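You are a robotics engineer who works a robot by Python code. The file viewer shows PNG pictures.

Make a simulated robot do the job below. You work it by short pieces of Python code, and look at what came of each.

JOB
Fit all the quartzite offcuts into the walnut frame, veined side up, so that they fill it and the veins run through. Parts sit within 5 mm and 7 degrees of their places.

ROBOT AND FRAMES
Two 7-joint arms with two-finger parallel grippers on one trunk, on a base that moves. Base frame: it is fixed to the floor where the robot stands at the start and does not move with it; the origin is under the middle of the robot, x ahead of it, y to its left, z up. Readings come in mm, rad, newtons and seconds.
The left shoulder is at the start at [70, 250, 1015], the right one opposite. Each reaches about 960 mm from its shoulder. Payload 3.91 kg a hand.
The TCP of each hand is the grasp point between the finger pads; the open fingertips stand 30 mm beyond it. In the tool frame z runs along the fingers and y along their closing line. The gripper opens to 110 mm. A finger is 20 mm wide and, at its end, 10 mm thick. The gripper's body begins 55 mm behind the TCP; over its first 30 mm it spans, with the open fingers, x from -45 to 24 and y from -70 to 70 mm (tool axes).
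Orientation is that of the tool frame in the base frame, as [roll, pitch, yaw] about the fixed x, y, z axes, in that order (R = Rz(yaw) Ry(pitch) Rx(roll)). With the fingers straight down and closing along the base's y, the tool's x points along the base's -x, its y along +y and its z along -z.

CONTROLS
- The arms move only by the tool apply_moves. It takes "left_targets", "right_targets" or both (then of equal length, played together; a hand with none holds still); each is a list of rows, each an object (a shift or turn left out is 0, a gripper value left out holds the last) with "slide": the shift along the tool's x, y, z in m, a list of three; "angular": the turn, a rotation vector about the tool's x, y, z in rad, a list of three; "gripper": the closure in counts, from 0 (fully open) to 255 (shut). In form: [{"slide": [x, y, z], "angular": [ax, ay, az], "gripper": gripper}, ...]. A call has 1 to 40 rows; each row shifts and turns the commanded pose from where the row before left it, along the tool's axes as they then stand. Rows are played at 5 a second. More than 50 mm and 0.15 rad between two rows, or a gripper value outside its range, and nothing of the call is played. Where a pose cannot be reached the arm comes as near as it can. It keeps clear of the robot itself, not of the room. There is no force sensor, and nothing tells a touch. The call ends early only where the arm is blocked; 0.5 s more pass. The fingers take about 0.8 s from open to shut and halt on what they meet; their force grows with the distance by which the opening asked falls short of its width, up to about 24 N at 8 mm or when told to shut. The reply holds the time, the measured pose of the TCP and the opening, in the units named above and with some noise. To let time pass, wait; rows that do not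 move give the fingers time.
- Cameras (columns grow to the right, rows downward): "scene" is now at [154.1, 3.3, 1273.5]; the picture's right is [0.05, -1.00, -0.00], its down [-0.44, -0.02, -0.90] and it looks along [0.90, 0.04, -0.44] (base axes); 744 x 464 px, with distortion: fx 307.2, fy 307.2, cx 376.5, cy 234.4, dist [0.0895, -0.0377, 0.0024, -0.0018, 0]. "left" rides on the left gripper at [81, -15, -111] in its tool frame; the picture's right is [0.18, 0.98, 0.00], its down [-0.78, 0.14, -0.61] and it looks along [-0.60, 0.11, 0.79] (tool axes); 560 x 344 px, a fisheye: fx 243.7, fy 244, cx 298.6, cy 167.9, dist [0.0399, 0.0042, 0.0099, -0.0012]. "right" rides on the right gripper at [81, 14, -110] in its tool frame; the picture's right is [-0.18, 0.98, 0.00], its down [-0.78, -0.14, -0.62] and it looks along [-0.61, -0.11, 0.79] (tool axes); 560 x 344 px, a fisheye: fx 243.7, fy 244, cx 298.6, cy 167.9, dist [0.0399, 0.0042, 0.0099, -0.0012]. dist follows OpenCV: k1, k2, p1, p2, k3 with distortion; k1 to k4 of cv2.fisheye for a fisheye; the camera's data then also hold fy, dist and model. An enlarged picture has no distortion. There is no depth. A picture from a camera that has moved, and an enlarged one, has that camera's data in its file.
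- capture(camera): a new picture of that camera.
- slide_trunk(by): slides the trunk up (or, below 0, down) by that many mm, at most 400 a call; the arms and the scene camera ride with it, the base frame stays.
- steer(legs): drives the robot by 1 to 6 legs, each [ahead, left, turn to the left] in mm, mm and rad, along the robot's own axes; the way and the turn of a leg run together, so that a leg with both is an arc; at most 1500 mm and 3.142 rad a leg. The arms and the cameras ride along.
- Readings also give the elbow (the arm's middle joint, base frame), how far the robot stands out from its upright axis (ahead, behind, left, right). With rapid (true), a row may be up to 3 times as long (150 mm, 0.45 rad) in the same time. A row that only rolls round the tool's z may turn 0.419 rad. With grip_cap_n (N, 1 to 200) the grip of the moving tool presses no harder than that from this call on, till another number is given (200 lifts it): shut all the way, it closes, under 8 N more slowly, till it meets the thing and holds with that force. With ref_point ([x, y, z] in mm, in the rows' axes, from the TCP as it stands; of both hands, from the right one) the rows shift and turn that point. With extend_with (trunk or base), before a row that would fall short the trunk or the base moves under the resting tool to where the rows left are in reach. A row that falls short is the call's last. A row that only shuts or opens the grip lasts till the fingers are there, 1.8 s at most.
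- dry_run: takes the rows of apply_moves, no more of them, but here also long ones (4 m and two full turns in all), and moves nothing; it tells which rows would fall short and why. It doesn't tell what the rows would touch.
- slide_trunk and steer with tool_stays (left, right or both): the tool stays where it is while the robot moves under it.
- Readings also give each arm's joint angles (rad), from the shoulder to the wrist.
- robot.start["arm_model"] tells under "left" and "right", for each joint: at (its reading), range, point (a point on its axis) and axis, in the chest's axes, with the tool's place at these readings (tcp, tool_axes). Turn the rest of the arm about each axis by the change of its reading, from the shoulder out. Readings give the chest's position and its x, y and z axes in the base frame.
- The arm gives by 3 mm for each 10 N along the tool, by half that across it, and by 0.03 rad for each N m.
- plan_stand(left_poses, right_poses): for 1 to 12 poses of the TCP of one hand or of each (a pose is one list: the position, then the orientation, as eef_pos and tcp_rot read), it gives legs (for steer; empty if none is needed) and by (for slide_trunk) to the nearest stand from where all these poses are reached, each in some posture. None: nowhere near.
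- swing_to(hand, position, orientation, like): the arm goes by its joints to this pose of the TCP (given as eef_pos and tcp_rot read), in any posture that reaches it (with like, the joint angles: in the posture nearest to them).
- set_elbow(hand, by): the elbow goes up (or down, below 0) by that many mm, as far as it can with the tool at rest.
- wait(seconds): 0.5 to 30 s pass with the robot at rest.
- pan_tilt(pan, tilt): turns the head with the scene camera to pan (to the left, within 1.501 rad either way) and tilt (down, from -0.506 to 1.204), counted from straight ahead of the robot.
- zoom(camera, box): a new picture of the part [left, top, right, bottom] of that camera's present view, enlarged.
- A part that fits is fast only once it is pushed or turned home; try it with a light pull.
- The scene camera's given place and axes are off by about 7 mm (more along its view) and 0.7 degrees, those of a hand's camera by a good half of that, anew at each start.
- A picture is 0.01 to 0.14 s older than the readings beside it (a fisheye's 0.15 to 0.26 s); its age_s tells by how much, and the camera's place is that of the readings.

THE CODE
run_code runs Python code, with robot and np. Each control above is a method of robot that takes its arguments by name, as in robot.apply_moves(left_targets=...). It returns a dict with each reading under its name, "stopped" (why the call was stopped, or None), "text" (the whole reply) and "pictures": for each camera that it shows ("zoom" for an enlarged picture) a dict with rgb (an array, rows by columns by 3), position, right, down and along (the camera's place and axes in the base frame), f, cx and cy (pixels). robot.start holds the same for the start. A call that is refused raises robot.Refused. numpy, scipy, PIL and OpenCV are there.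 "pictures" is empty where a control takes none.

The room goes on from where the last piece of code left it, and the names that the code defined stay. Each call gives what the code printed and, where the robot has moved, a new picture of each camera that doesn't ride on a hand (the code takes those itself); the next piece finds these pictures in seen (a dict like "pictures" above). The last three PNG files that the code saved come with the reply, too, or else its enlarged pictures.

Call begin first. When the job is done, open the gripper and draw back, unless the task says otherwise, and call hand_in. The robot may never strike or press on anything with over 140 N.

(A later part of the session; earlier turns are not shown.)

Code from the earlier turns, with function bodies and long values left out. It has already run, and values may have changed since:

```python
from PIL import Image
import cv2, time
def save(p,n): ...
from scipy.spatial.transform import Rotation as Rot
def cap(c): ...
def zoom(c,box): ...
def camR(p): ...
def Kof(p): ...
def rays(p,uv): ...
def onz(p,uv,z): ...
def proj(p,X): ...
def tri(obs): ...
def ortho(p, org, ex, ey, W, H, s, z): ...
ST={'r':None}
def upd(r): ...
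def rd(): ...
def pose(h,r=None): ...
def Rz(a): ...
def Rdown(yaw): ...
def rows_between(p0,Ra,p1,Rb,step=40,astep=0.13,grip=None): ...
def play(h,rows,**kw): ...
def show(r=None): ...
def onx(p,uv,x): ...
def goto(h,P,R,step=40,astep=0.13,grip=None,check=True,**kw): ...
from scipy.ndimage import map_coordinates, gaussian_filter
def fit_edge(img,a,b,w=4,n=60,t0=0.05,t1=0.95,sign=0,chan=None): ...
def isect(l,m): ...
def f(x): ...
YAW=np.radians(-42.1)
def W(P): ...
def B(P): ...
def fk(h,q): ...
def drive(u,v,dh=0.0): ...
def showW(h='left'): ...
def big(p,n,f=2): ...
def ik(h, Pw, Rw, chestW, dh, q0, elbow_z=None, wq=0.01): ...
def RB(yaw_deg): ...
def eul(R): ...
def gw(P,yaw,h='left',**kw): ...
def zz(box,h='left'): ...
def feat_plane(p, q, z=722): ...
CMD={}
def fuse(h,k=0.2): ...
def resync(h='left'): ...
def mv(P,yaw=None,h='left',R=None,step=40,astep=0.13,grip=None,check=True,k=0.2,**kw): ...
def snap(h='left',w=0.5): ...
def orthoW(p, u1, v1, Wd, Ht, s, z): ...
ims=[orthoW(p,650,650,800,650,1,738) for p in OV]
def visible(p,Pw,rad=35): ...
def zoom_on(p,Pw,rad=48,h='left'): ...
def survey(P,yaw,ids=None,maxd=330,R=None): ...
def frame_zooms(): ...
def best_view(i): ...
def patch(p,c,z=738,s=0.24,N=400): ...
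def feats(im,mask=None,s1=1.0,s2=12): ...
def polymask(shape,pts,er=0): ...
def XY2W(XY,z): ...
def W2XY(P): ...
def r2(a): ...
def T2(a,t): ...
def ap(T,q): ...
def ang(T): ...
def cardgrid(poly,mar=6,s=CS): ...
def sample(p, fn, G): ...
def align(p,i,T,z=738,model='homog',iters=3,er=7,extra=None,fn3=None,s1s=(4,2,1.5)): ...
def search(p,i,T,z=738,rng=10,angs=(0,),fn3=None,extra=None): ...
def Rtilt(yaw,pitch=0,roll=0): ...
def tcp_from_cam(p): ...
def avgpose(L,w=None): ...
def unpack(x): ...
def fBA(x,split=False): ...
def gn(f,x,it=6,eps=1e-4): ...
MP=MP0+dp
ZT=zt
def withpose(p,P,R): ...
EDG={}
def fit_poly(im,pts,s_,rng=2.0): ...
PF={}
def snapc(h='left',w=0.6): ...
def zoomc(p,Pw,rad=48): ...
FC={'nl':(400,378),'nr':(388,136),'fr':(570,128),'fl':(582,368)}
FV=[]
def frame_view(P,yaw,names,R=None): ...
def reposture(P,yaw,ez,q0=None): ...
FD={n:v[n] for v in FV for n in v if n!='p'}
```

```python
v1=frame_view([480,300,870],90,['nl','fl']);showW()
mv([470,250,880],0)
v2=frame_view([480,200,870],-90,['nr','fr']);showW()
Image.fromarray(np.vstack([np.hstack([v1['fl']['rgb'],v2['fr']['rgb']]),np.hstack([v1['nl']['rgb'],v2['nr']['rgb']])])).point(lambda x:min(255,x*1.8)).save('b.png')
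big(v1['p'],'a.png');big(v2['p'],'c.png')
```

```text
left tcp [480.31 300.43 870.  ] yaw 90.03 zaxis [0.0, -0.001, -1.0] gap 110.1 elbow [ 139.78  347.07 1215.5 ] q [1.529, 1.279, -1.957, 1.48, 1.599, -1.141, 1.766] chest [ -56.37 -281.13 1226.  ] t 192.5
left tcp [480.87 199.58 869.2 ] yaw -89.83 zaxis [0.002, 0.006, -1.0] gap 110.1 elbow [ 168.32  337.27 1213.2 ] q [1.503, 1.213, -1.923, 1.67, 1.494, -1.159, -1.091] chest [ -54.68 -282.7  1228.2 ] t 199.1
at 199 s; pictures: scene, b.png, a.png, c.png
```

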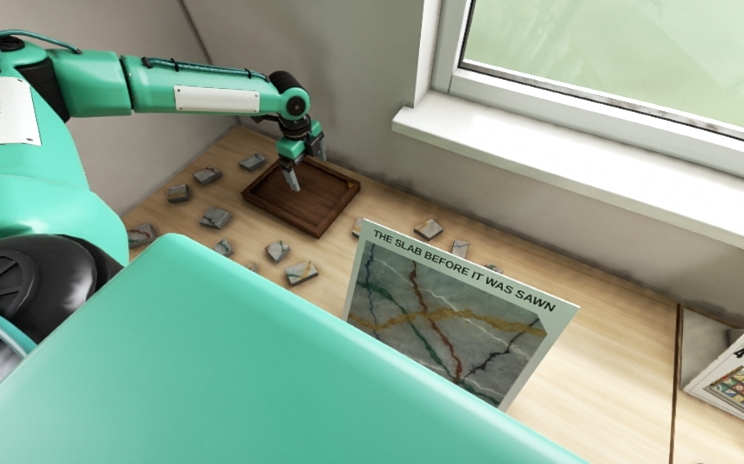

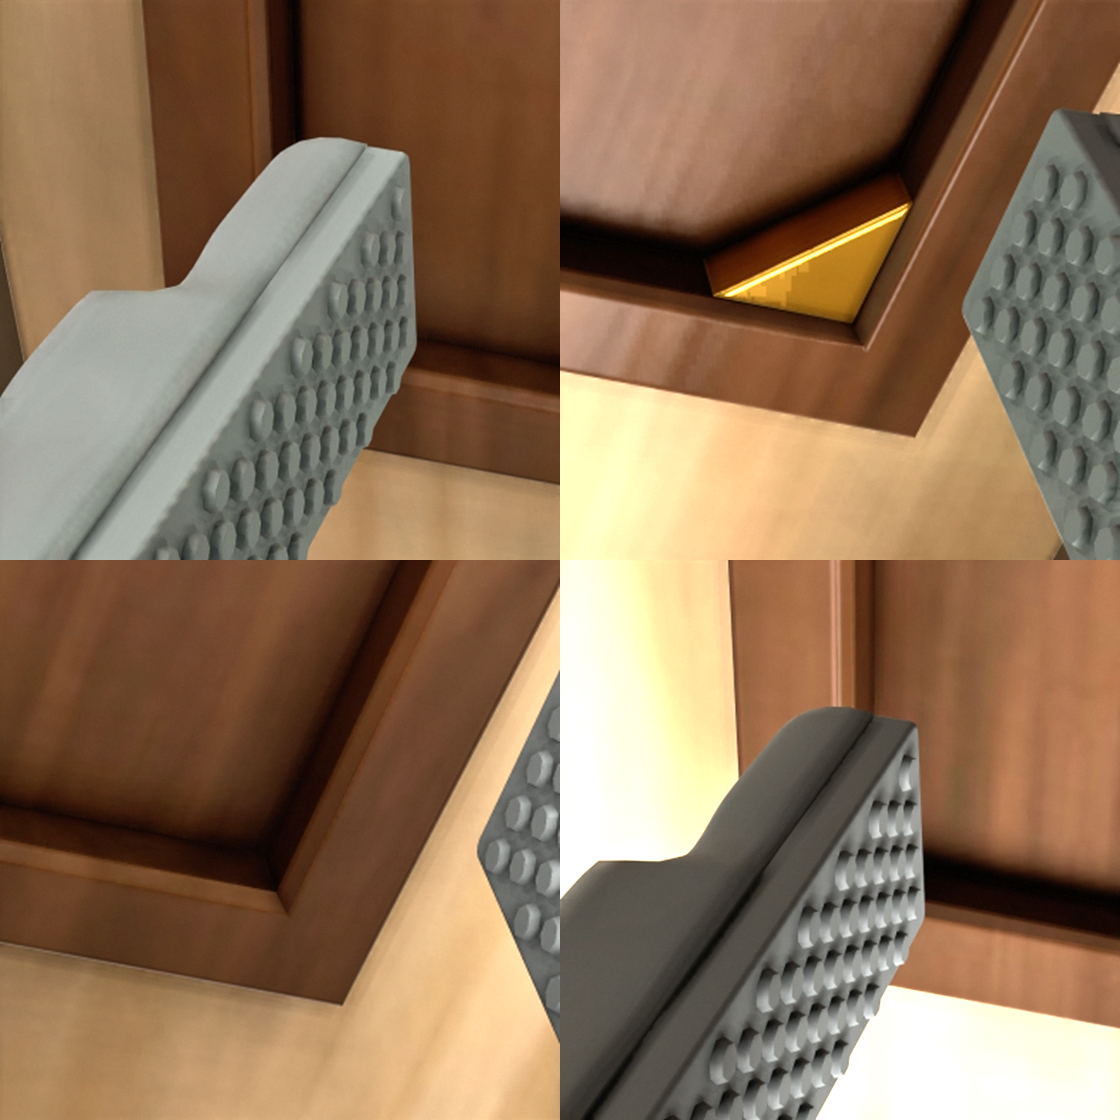

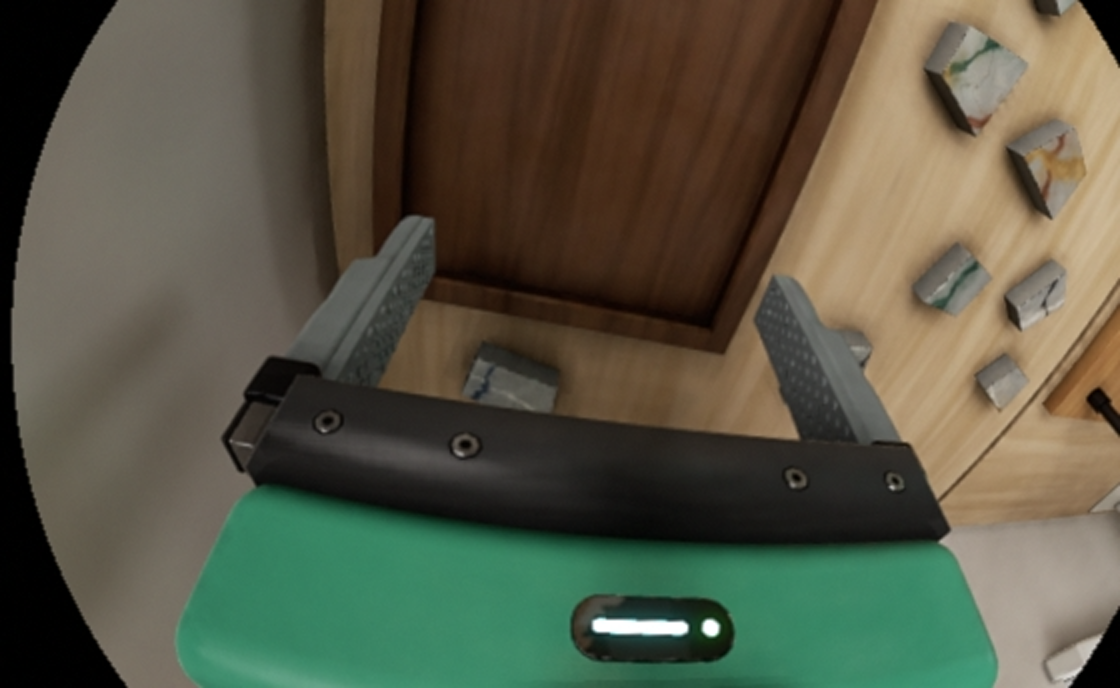

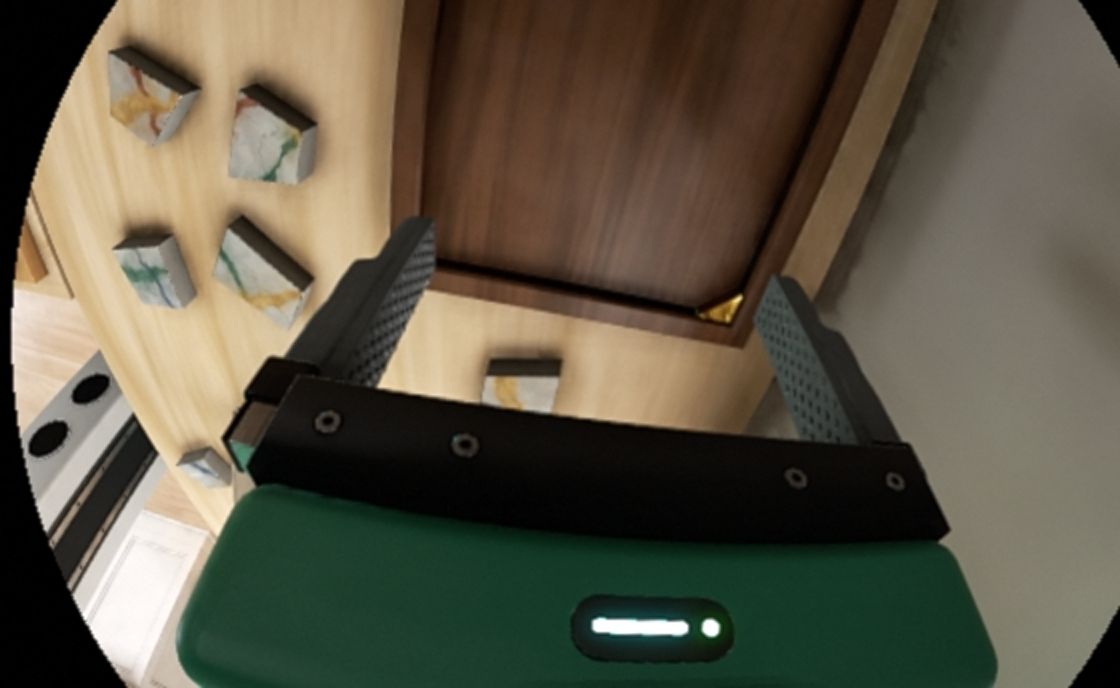

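```python
CL=[(FD['fl'],'fl','o',(377,439)),(FD['fl'],'fl','t',(306,347)),(FD['fl'],'fl','b',(299,327)),(FD['fl'],'fl','f',(298,288)),
(FD['fr'],'fr','o',(168,397)),(FD['fr'],'fr','t',(275,339)),(FD['fr'],'fr','b',(292,324)),
(FD['nl'],'nl','o',(422,272)),(FD['nl'],'nl','t',(302,341)),(FD['nl'],'nl','b',(285,345)),(FD['nl'],'nl','r',(408,244)),(FD['nl'],'nl','g',(392,197)),
(FD['nr'],'nr','o',(218,223)),(FD['nr'],'nr','t',(288,332)),(FD['nr'],'nr','b',(299,348)),(FD['nr'],'nr','r',(226,205)),(FD['nr'],'nr','g',(235,178)),
(v1['nl'],'nl','o',(343,445)),(v1['nl'],'nl','t',(289,353)),(v1['nl'],'nl','b',(277,331)),(v1['nl'],'nl','f',(272,293)),
(v2['fr'],'fr','o',(355,436)),(v2['fr'],'fr','t',(305,347)),(v2['fr'],'fr','b',(293,324))]
SG={'fl':(-1,-1),'fr':(1,-1),'nl':(-1,1),'nr':(1,1)}
pv=list({id(c[0]):c[0] for c in CL}.values())
def fpt(x,n,t):
    cx,cy,a,Wi,Hi,ch,rim,zt_,zb,zf,zr_,zg=x[:12]
    e,z={'o':(rim,zt_),'t':(ch,zt_),'b':(0,zb),'f':(0,zf),'r':(rim,zr_),'g':(rim,zg)}[t]
    return B(XY2W(r2(a)@(np.array(SG[n])*[Wi/2+e,Hi/2+e])+[cx,cy],z))
def fF(x):
    E=[];d=x[12:].reshape(-1,3)
    for p,n,t,uv in CL:
        k=[id(q) for q in pv].index(id(p));E+=list(proj(p,fpt(x,n,t)-d[k])[0]-uv)
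    return np.r_[np.array(E)/1.0,x[12:]/0.45]
xf,cv_,r=gn(fF,np.r_[-250,-485,0.05,242,182,2,18,748,746,738,738,722,np.zeros(3*len(pv))])
for n,a,b in zip('cx cy a W H ch rim ztop zb zf zr zg'.split(),xf,np.sqrt(np.diag(cv_))): print(n,round(a,4),round(b,3))
print(r[:48].std(),xf[12:].reshape(-1,3))
# thickness of pieces: silhouettes
for i in [4,8,2,12,11]:
    d,im,lo,p,T=EDG[i];cam=W(p['position']);camc=ap(np.linalg.inv(T),W2XY(cam))[0];Hc=cam[2]-ZT
    n=len(PF[i]);out=[]
    for j in range(n):
        a,b=PF[i][j],PF[i][(j+1)%n];dd=(b-a)/np.linalg.norm(b-a);nn=np.array([dd[1],-dd[0]]);D=nn@(camc-a)
        if D>40:
            ts=np.arange(8,26,0.05);pr=[]
            for t in ts:
                Q=a+(b-a)*np.linspace(0.2,0.8,30)[:,None]+0.3*nn
                uv=proj(p,B(XY2W(ap(T,Q),ZT-t)));pr.append([map_coordinates(p['rgb'][...,k].astype(float),[uv[:,1],uv[:,0]],order=1).mean() for k in range(3)])
            g=np.linalg.norm(np.gradient(gaussian_filter(np.log(np.array(pr)+5),(3,0)),axis=0),axis=1);out.append((round(D),round(ts[g.argmax()],2)))
    print(i,out)
```

```text
cx -253.8517 0.199
cy -485.5669 0.282
a 0.0487 0.001
W 241.1159 0.474
H 179.7234 0.511
ch 1.9557 0.072
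rim 15.3634 0.077
ztop 753.1967 0.547
zb 751.3347 0.555
zf 742.4741 0.592
zr 741.3078 0.692
zg 720.526 0.768
1.5211072646922812 [[ 0.15 -0.18 -0.22]
 [ 0.8  -0.14  0.36]
 [ 0.1  -0.02 -0.25]
 [-0.51 -0.16  0.6 ]
 [ 0.09 -0.14 -0.09]
 [-0.63  0.64 -0.4 ]]
4 [(169, np.float64(18.05)), (180, np.float64(18.55))]
8 [(114, np.float64(18.25))]
2 [(133, np.float64(18.4))]
12 [(54, np.float64(17.95))]
11 [(76, np.float64(19.1))]
at 199 s; pictures: none, as the robot has not moved
```

```python
mv([430,150,1000],-30); mv([400,0,1180],0); showW()
robot.pan_tilt(pan=0.65,tilt=0.3)
def outline(yaw,name):
    mv([400,0,1180],yaw); rd(); s=cap('scene'); P,R=pose('left')
    uv=proj(s,[P+[0,0,120]])[0]; z=zoom('scene',[uv[0]-150,uv[1]-125,uv[0]+150,uv[1]+125]); return z,P,R
a0=np.degrees(np.arctan2(282-60,400+55-100))
GO=[outline(a0,'a'),outline(a0+90,'b')]
ims=[]
for (z,P,R),ax in zip(GO,[1,0]):
    g=np.arange(-160,160,0.5);hh=np.arange(-290,50,0.5);gx,gz=np.meshgrid(g,hh)
    X=P+gx.reshape(-1,1)*R[:,ax]+gz.reshape(-1,1)*R[:,2];uv=proj(z,X).astype(np.float32)
    im=cv2.remap(z['rgb'],uv[:,0].reshape(gx.shape),uv[:,1].reshape(gx.shape),cv2.INTER_CUBIC).copy()
    for t in range(-150,151,50): cv2.line(im,((t+160)*2,0),((t+160)*2,680),(255,0,0),1);cv2.putText(im,str(t),((t+160)*2+2,675),0,0.4,(255,0,0),1)
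    for t in range(-250,51,50): cv2.line(im,(0,(t+290)*2),(640,(t+290)*2),(255,0,0),1);cv2.putText(im,str(t),(2,(t+290)*2-2),0,0.4,(255,0,0),1)
    ims.append(im)
Image.fromarray(np.hstack(ims)).save('a.png')
```

```text
left tcp [ 400.42   -0.6  1179.8 ] yaw 0.07 zaxis [-0.005, -0.001, -1.0] gap 110.1 elbow [ 202.44  309.2  1310.7 ] q [1.986, 1.07, -1.644, 2.115, 1.895, -1.717, 1.061] chest [ -55.98 -281.86 1228.6 ] t 203.4
at 211 s; pictures: scene, a.png
```

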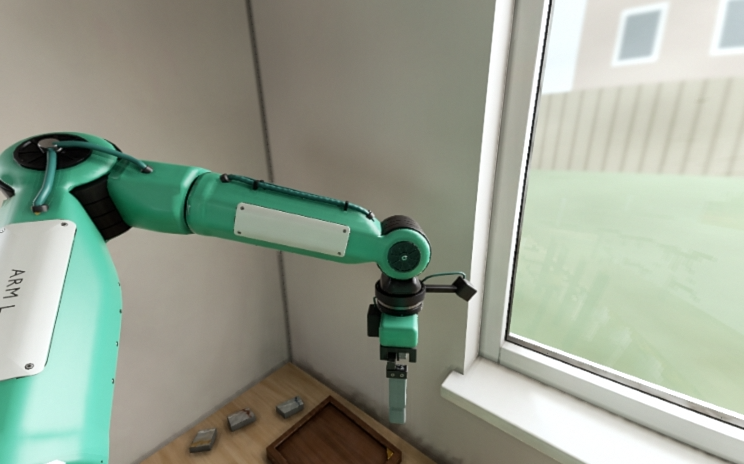

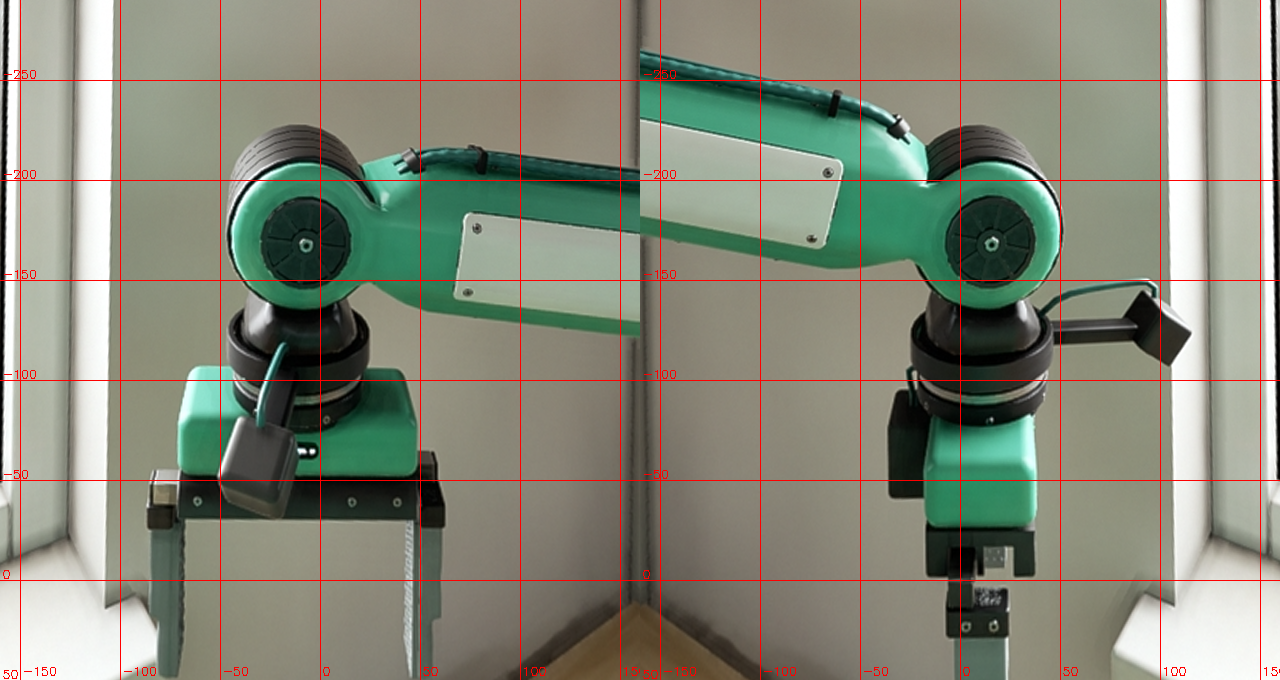

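```python
robot.pan_tilt(pan=0.6,tilt=0.9)
mv([400,100,1100],60)
mv([500,330,930],80); wa=snapc()
mv([330,480,930],15); wb=snapc()
mv([420,250,1050],-40); mv([470,130,1060],-70); wc=snapc()
mv([400,60,1080],-20); wd=snapc()
im=np.vstack([np.hstack([wa['rgb'],wb['rgb']]),np.hstack([wc['rgb'],wd['rgb']])])
Image.fromarray(cv2.resize(im,None,fx=1.5,fy=1.5,interpolation=cv2.INTER_CUBIC)).point(lambda x:min(255,x*1.3)).save('a.png')
print(W(onz(FD['fl'],[[0,445],[560,522]],722)),W(onz(FD['fr'],[[0,492],[480,558]],722)))
```

```text
[[635.32 332.41 722.  ]
 [635.56 429.59 722.  ]] [[632.33  81.71 722.  ]
 [632.53 166.76 722.  ]]
at 228 s; pictures: scene, a.png
```

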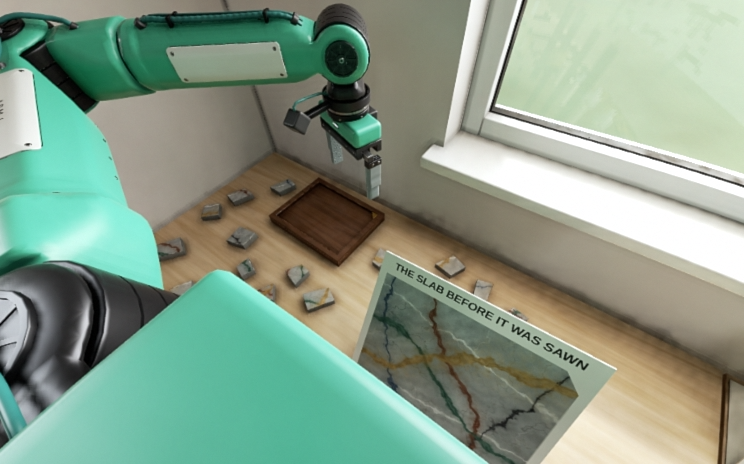

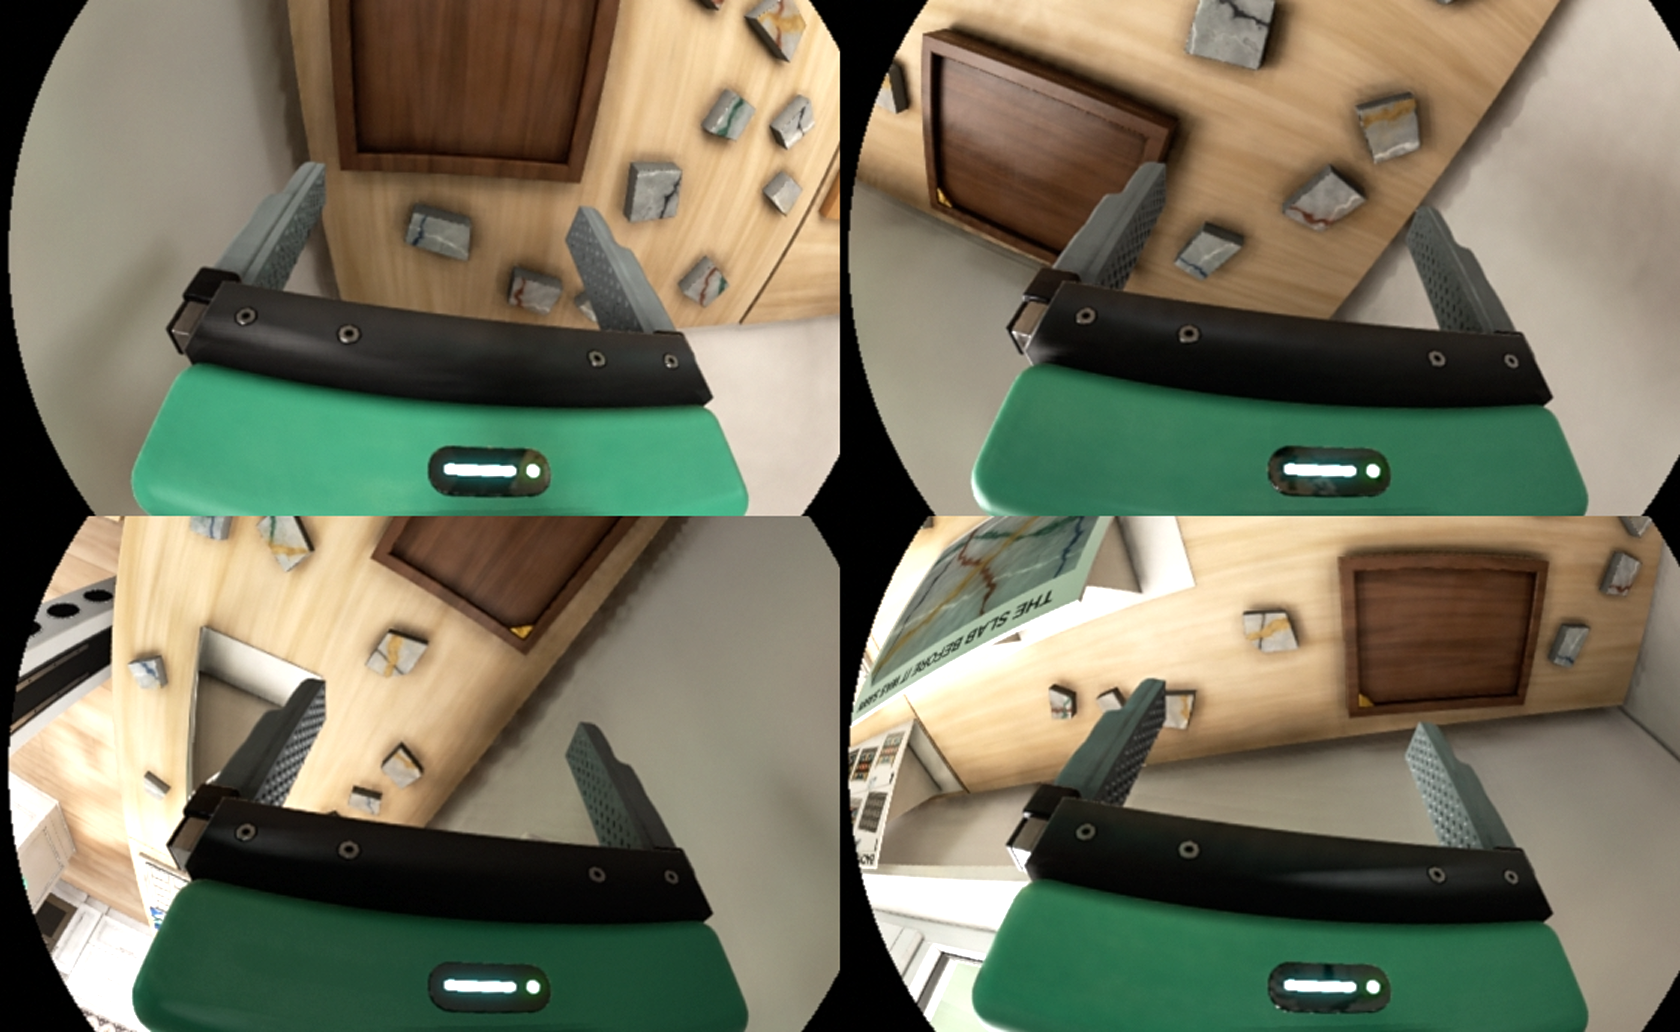

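```python
print('left edge',W(onz(wb,(np.array([[1555,0],[1430,185],[1340,312]])-[840,0])/1.5,722)))
print('back edge',W(onz(wd,(np.array([[1610,707],[1300,741],[990,790]])-[840,516])/1.5,722)))
sE=cap('scene'); zE=zoom('scene',[380,110,520,200]); save(zE,'a.png')
mv([400,-60,1130],-10); we=snapc(); mv([480,-40,1150],100); wf=snapc()
im=np.hstack([we['rgb'],wf['rgb']]);Image.fromarray(cv2.resize(im,None,fx=1.5,fy=1.5,interpolation=cv2.INTER_CUBIC)).save('b.png'); showW()
```

```text
left edge [[128.89 640.92 722.  ]
 [344.79 640.44 722.  ]
 [541.35 648.64 722.  ]]
back edge [[ 638.57  608.11  722.  ]
 [ 629.8    38.4   722.  ]
 [ 629.99 -623.87  722.  ]]
left tcp [ 481.39  -40.25 1149.6 ] yaw 99.89 zaxis [-0.004, 0.0, -1.0] gap 110.1 elbow [ 260.45  259.32 1339.  ] q [1.998, 0.867, -1.813, 1.904, 1.857, -1.569, 2.745] chest [ -55.18 -282.75 1227.9 ] t 233.8
at 234 s; pictures: scene, a.png, b.png
```

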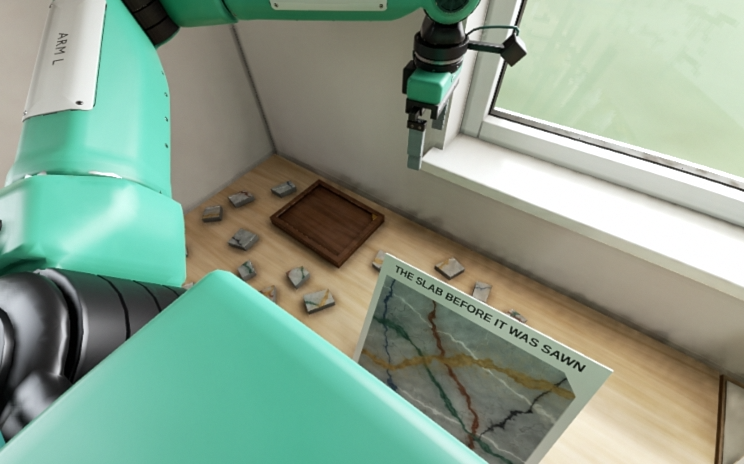

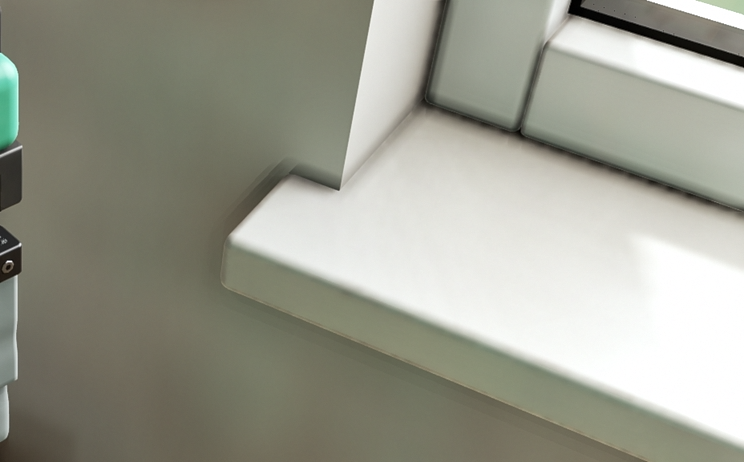

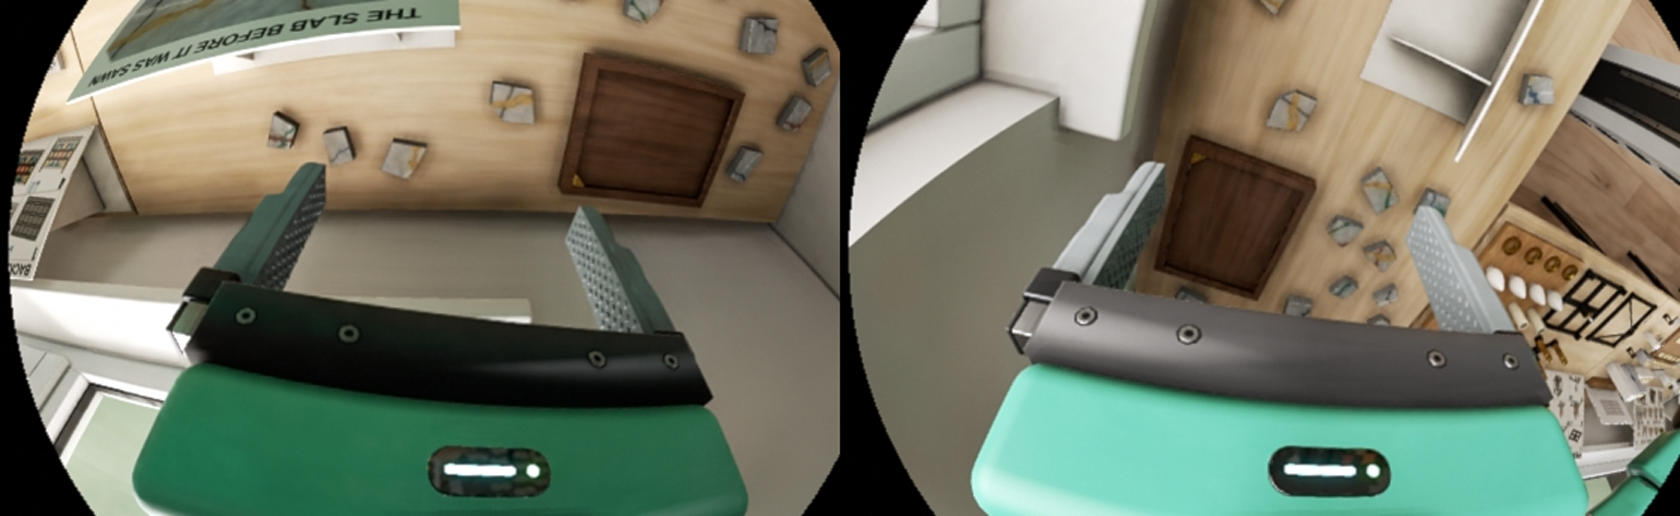

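```python
for k,obs in {'sill front top':[(zE,[229,236]),(wf,(np.array([1120,140])-[840,0])/1.5),(we,np.array([531,317])/1.5)],
 'sill at wall':[(zE,[293,173]),(wf,(np.array([1057,125])-[840,0])/1.5)],
 'reveal':[(zE,[340,190]),(wf,(np.array([1059,98])-[840,0])/1.5)],
 'card tl':[(wf,(np.array([1457,161])-[840,0])/1.5),(we,np.array([460,28])/1.5),(wd,(np.array([1081,599])-[840,516])/1.5)],
 'card tr':[(we,np.array([67,101])/1.5),(sE,[613,371])],
 'card foot':[(wf,(np.array([1361,78])-[840,0])/1.5),(wd,(np.array([1194,585])-[840,516])/1.5)]}.items():
    X,res=tri(obs);print(k,W(X),res)
print('sill bottom',W(zE['position'])+0, [W(tri([(zE,[223,287]),(we,np.array([530,299])/1.5)])[0])])
# fingertips in the tool frame
mv([400,100,1050],20)
def tipview(g):
    play('left',[{'gripper':g}]); p=snapc(); return p
pT=tipview(128); print(ST['r']['left_finger_gap'])
zT=withpose(robot.zoom(camera='left',box=[215,70,385,190])['pictures']['zoom'],*pT['tcp'])
im=cv2.resize(zT['rgb'],None,fx=2,fy=2,interpolation=cv2.INTER_CUBIC);g=ST['r']['left_finger_gap']/2
P,R=pT['tcp']
for sgn in (-1,1):
    for pts in ([[10,g,0],[10,g,30],[-10,g,30],[-10,g,0]],[[10,g,30],[10,g+10,30],[10,g+10,0]]):
        X=P+(np.array(pts)*[1,sgn,1])@R.T;cv2.polylines(im,[np.round((proj(zT,X)*2+0.5)*16).astype(np.int32)],False,(255,0,0),1,cv2.LINE_AA,4)
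Image.fromarray(im).save('a.png')
```

```text
sill front top [608.72  21.06 981.02] [array([-20. ,  -4.7]), array([ 0.1, -3.6]), array([-3. ,  1.3])]
sill at wall [662.69  14.25 989.47] [array([-12.4, -11. ]), array([ 1.5, -6.1])]
reveal [663.49  -9.26 988.44] [array([-13.9,  -9.9]), array([ 1.2, -6.5])]
card tl [334.64 -54.75 982.3 ] [array([-0.1, -0.5]), array([ 1., -1.]), array([-0.3,  1. ])]
card tr [ 347.51 -433.06  972.11] [array([-0.9,  2. ]), array([-2.1,  1.3])]
card foot [375.43 -54.3  722.94] [array([ 0.6, -0.2]), array([0.6, 0.3])]
sill bottom [  61.16 -236.39 1438.7 ] [array([704.74,  57.3 , 862.85])]
54.5
at 238 s; pictures: scene, a.png
```

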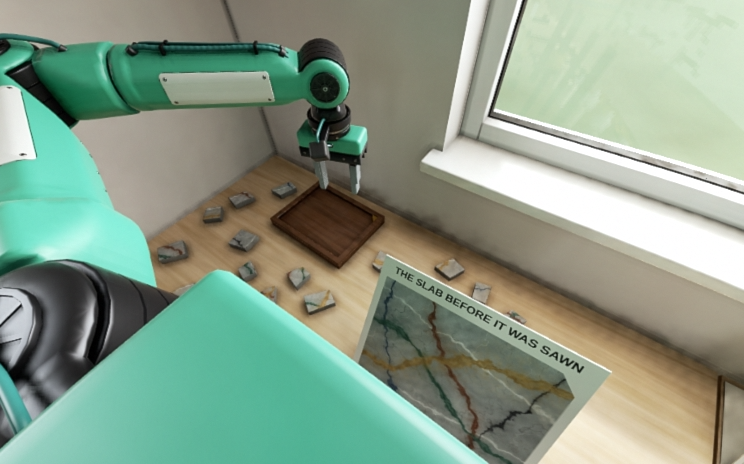

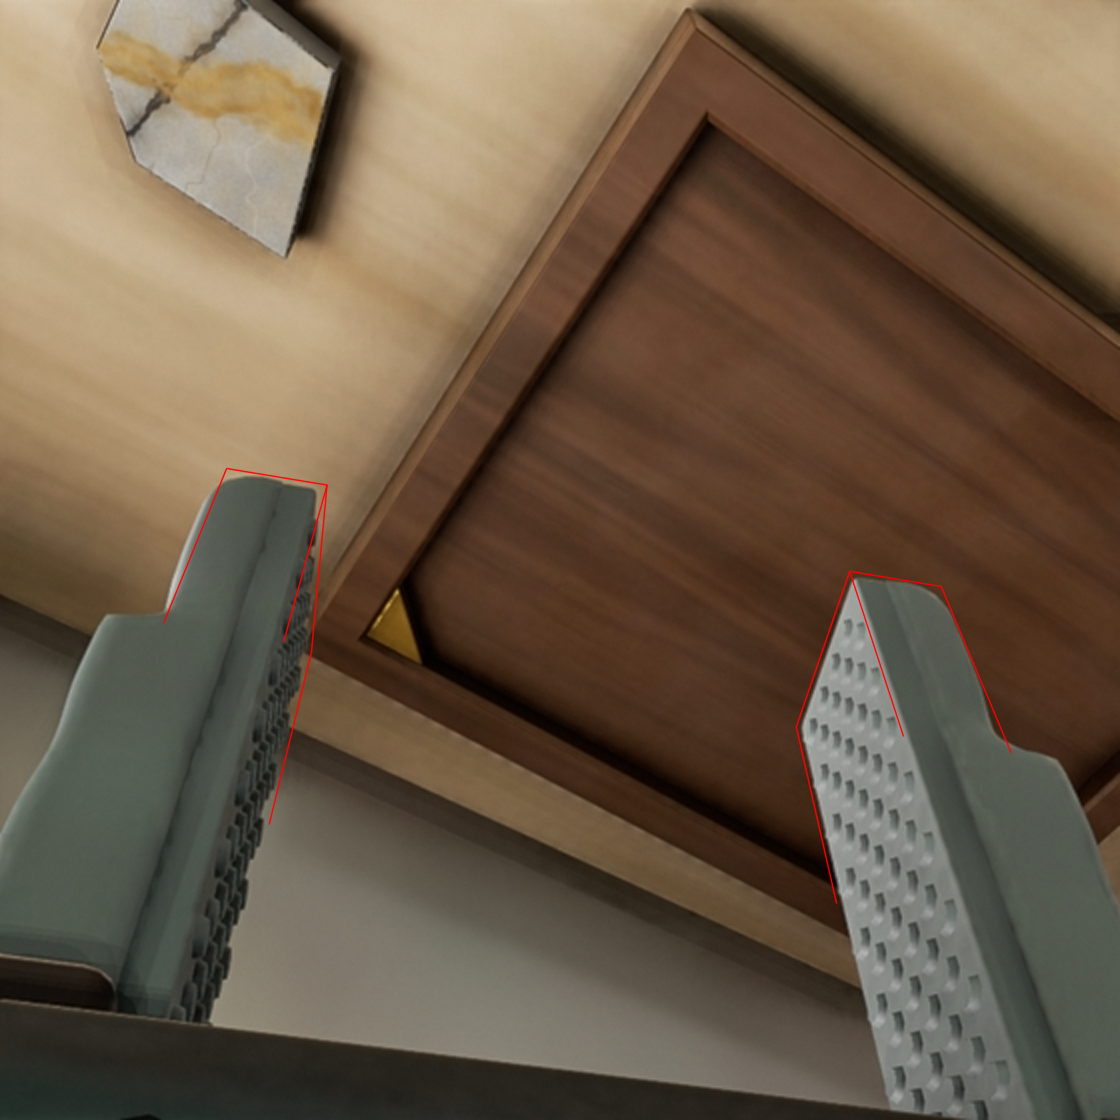

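```python
def frame_pt(x,xy,z): return B(XY2W(np.atleast_2d(xy)@r2(x[2]).T+x[:2],z))
FC={n:tuple(W(fpt(xf,n,'t'))[0,:2]) for n in SG}
WV=[]
play('left',[{'gripper':0}])
def whole(P,yaw):
    mv(P,yaw);p=snapc();v={'p':p,'z':{}}
    for n in FC:
        if visible(p,[*FC[n],753],14) is not None: v['z'][n]=zoomc(p,[*FC[n],750],42)
    WV.append(v);print(P,yaw,list(v['z']))
whole([420,250,900],0);whole([430,250,990],0);whole([480,170,930],90);whole([470,160,1000],90);mv([450,250,950],0);whole([480,330,930],-90);whole([470,350,1000],-90);mv([450,250,950],0)
showW()
```

```text
[420, 250, 900] 0 ['fl', 'nl', 'nr']
[430, 250, 990] 0 ['fl', 'nl', 'nr']
[480, 170, 930] 90 ['fl', 'fr', 'nr']
[470, 160, 1000] 90 ['fl', 'fr', 'nl', 'nr']
[480, 330, 930] -90 ['fl', 'fr', 'nl', 'nr']
[470, 350, 1000] -90 ['fl', 'fr', 'nl', 'nr']
left tcp [449.43 249.75 950.  ] yaw 0.3 zaxis [-0.001, 0.002, -1.0] gap 109.8 elbow [ 103.89  356.82 1229.2 ] q [1.546, 1.382, -1.782, 1.737, 1.524, -1.34, 0.365] chest [ -55.07 -281.97 1235.4 ] t 260.8
at 261 s; pictures: scene, 503_zoom.png, 504_zoom.png, 505_zoom.png
```

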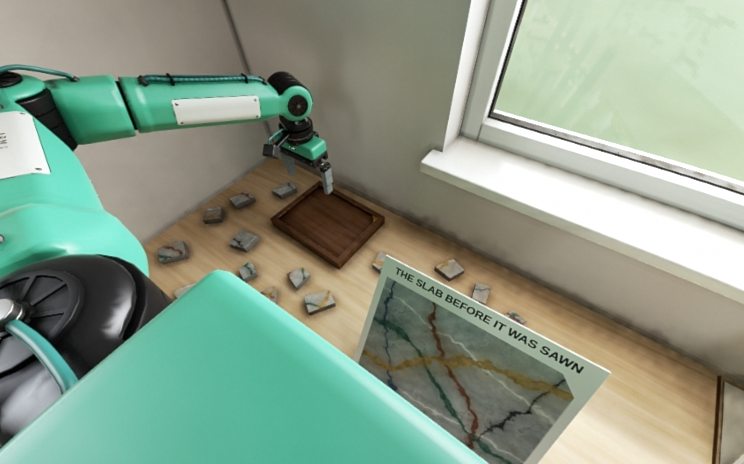

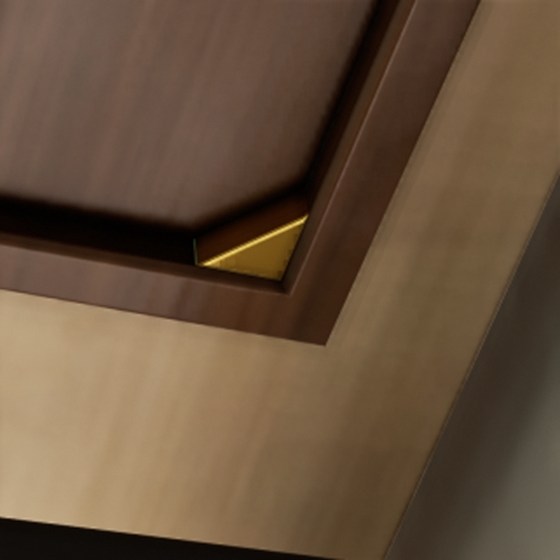

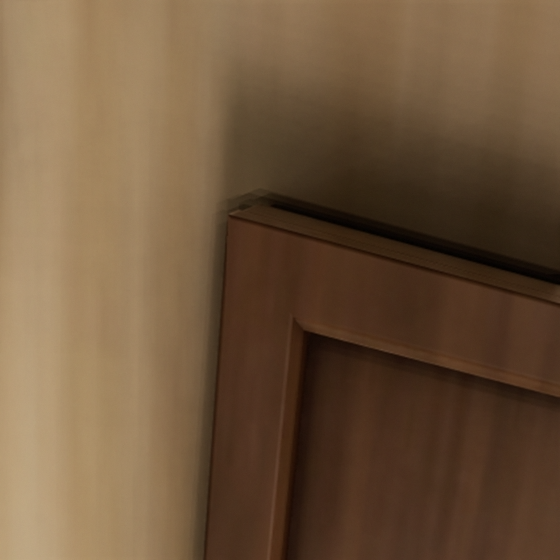

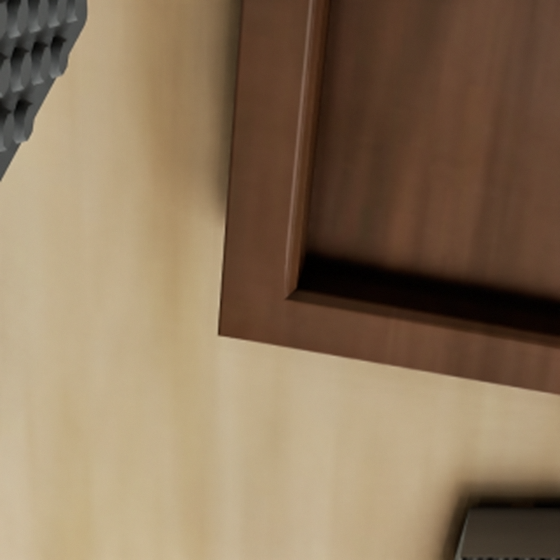

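```python
def toolmask(p,X,gap=None,piece=None):
    # True where base points X are not hidden by the gripper, seen from the hand camera
    P,R=p['tcp'];g=(p.get('gap') or ST['r']['left_finger_gap'])/2 if gap is None else gap/2
    Xt=(np.atleast_2d(X)-P)@R;o=MP;d=Xt-o;ok=np.ones(len(Xt),bool)
    boxes=[([-12,g-1.5,-2],[12,g+12,32]),([-12,-g-12,-2],[12,-g+1.5,32]),([-14,g-1.5,-60],[14,g+20,4]),([-14,-g-20,-60],[14,-g+1.5,4]),([-47,-75,-125],[28,75,-50])]
    for lo,hi in boxes:
        with np.errstate(divide='ignore',invalid='ignore'):
            t1=(np.array(lo)-o)/d;t2=(np.array(hi)-o)/d
        tn=np.minimum(t1,t2).max(1);tf=np.maximum(t1,t2).min(1);ok&=~((tn<tf)&(tf>0)&(tn<1))
    if piece is not None:
        poly,z0,z1=piece   # polygon in tool xy, between tool z0 and z1
        for z in np.linspace(z0,z1,5):
            t=(z-o[2])/d[:,2];q=o[:2]+d[:,:2]*t[:,None]
            ok&=~(inpoly(poly,q,1.5)&(t<1.0))
    return ok
def inpoly(poly,q,mar=0):
    c=poly.mean(0);ins=np.ones(len(q),bool)
    for j in range(len(poly)):
        a,b=poly[j],poly[(j+1)%len(poly)];dd=(b-a)/np.linalg.norm(b-a);nn=np.array([dd[1],-dd[0]])
        if nn@(a-c)<0: nn=-nn
        ins&=((q-a)@nn<mar)
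    return ins
def edge_obs(p,x,kinds=('o','b'),rng=1.8,gap=110,piece=None,seg=10):
    cx,cy,a,Wi,Hi,ch,rim,zt_,zb=x[:9];out=[];cam=r2(a).T@(W2XY(W(p['position']))[0]-x[:2])
    L=np.log(p['rgb'].astype(np.float32)+6);h,w=L.shape[:2]
    for kind in kinds:
        e,z={'o':(rim,zt_),'b':(0,zb),'t':(ch,zt_)}[kind];half=np.array([Wi/2+e,Hi/2+e])
        for ax in (0,1):
            for sg in (-1,1):
                if sg*cam[ax]>half[ax]-(12 if kind=='o' else 30): continue
                for s0 in np.arange(-half[1-ax]+2,half[1-ax]-seg,seg):
                    ss=s0+np.linspace(0,seg,15);offs=np.arange(-rng,rng+.01,0.05)
                    Q=np.zeros((15,len(offs),2));Q[...,ax]=sg*(half[ax]+offs)[None];Q[...,1-ax]=ss[:,None]
                    if kind!='o' and Q[...,0].max()>Wi/2-24 and Q[...,1].min()<-Hi/2+24: continue
                    X=frame_pt(x,Q.reshape(-1,2),z)
                    if ((X[0]-p['position'])@camR(p))[2]<20: continue
                    uv=proj(p,X)
                    if uv.min()<3 or uv[:,0].max()>w-4 or uv[:,1].max()>h-4: continue
                    if not toolmask(p,X[::7],gap,piece).all(): continue
                    S=np.stack([map_coordinates(L[...,k],[uv[:,1],uv[:,0]],order=1) for k in range(3)],-1).reshape(15,-1,3).mean((0,2))
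                    g=np.gradient(gaussian_filter(S,2))
                    k=g.argmax()
                    if k<4 or k>len(offs)-5 or g[k]<0.012: continue
                    ww=np.clip(g[k-4:k+5]-0.5*g[k],0,None);o=(offs[k-4:k+5]*ww).sum()/ww.sum()
                    q=np.zeros(2);q[ax]=sg*(half[ax]+o);q[1-ax]=s0+seg/2
                    out.append((kind,ax,sg,proj(p,frame_pt(x,q,z))[0],o))
    return out
FVW=[(v['p'],list(v['z'].values())) for v in WV]+[(v['p'],[v[n] for n in v if n!='p']) for v in FV]
for rep in range(2):
    EO=[]
    for k,(p,zs) in enumerate(FVW):
        for z in zs:
            for kind,ax,sg,uv,o in edge_obs(z,xf,rng=2.0):
                EO.append((k,kind,ax,sg,p['tcp'][1].T@rays(z,uv)[0]))
    def fE(y,split=False):
        cx,cy,a,Wi,Hi,rim,zt_=y[:7];vv=y[7:].reshape(-1,6);Rv=Rot.from_rotvec(vv[:,3:]/1000).as_matrix();E=[]
        K=np.array([e[0] for e in EO]);D=np.array([e[4] for e in EO]);iso=np.array([e[1]=='o' for e in EO]);ax=np.array([e[2] for e in EO]);sg=np.array([e[3] for e in EO])
        Rs=np.array([Rv[k]@FVW[k][0]['tcp'][1] for k in range(len(FVW))]);Ps=np.array([FVW[k][0]['tcp'][0]+vv[k,:3]+Rs[k]@MP for k in range(len(FVW))])
        d=np.einsum('nij,nj->ni',Rs[K],D);o=Ps[K];z=np.where(iso,zt_,zt_-2.0);X=o+d*((z-o[:,2])/d[:,2])[:,None]
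        q=(W2XY(W(X))-[cx,cy])@r2(a);half=np.where(ax==0,Wi/2,Hi/2)+iso*rim
        E=sg*q[np.arange(len(q)),ax]-half
        if split: return E
        return np.r_[E/0.1/np.sqrt(np.sqrt(1+(E/0.2)**2)),vv[:,:3].ravel()/0.45,vv[:,3:].ravel()/0.9]
    y,cv_,r=gn(fE,np.r_[xf[:5],xf[6],xf[7],np.zeros(6*len(FVW))],8)
    xf[:5]=y[:5];xf[6]=y[5];xf[7]=y[6];xf[8]=y[6]-2;xf[5]=2
    E=fE(y,True);print(len(EO),np.round(y[:7],4).tolist(),np.round(np.sqrt(np.diag(cv_))[:7],3).tolist(),np.median(np.abs(E)),E.std())
print(y[7:].reshape(-1,6))
for kind in 'ob':
    for ax in (0,1):
        for sg in (-1,1):
            m=[j for j,e in enumerate(EO) if e[1:4]==(kind,ax,sg)];print(kind,ax,sg,len(m),np.round(np.median(E[m]),2) if m else None)
```

```text
276 [-253.9045, -485.7519, 0.0492, 241.7694, 181.3578, 15.4789, 752.1051] [0.162, 0.179, 0.0, 0.378, 0.241, 0.027, 0.414] 0.06120104948075067 0.1863966611585215
284 [-253.905, -485.7438, 0.0492, 241.7101, 181.4005, 15.4883, 752.059] [0.161, 0.178, 0.0, 0.377, 0.241, 0.026, 0.413] 0.04667500926527168 0.19698088689848903
[[ 0.38  0.38  0.65  0.22 -0.52  0.1 ]
 [-0.23  0.17  0.37 -0.14  0.25 -0.08]
 [-0.32  0.32 -0.06  0.11  0.14  0.8 ]
 [-0.04 -0.44  0.2   1.13 -0.85  0.07]
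 [ 0.21 -0.21  0.18 -0.98  0.15 -0.94]
 [ 0.44 -0.06 -0.51  1.18  1.46 -0.16]
 [-0.57 -0.57 -0.56 -0.3   0.28  0.14]
 [-0.    0.   -0.    0.   -0.   -0.  ]
 [ 0.82 -0.33  0.59 -0.25 -0.48 -0.1 ]
 [-0.12 -0.17 -0.12 -0.28 -0.19 -0.02]
 [-0.54  0.14 -0.49  0.18  0.33 -0.19]
 [-0.04  0.79 -0.24  0.23 -0.18 -0.59]]
o 0 -1 42 0.01
o 0 1 31 -0.03
o 1 -1 52 -0.03
o 1 1 43 0.04
b 0 -1 34 -0.07
b 0 1 14 0.21
b 1 -1 34 0.07
b 1 1 34 -0.04
at 261 s; pictures: none, as the robot has not moved
```

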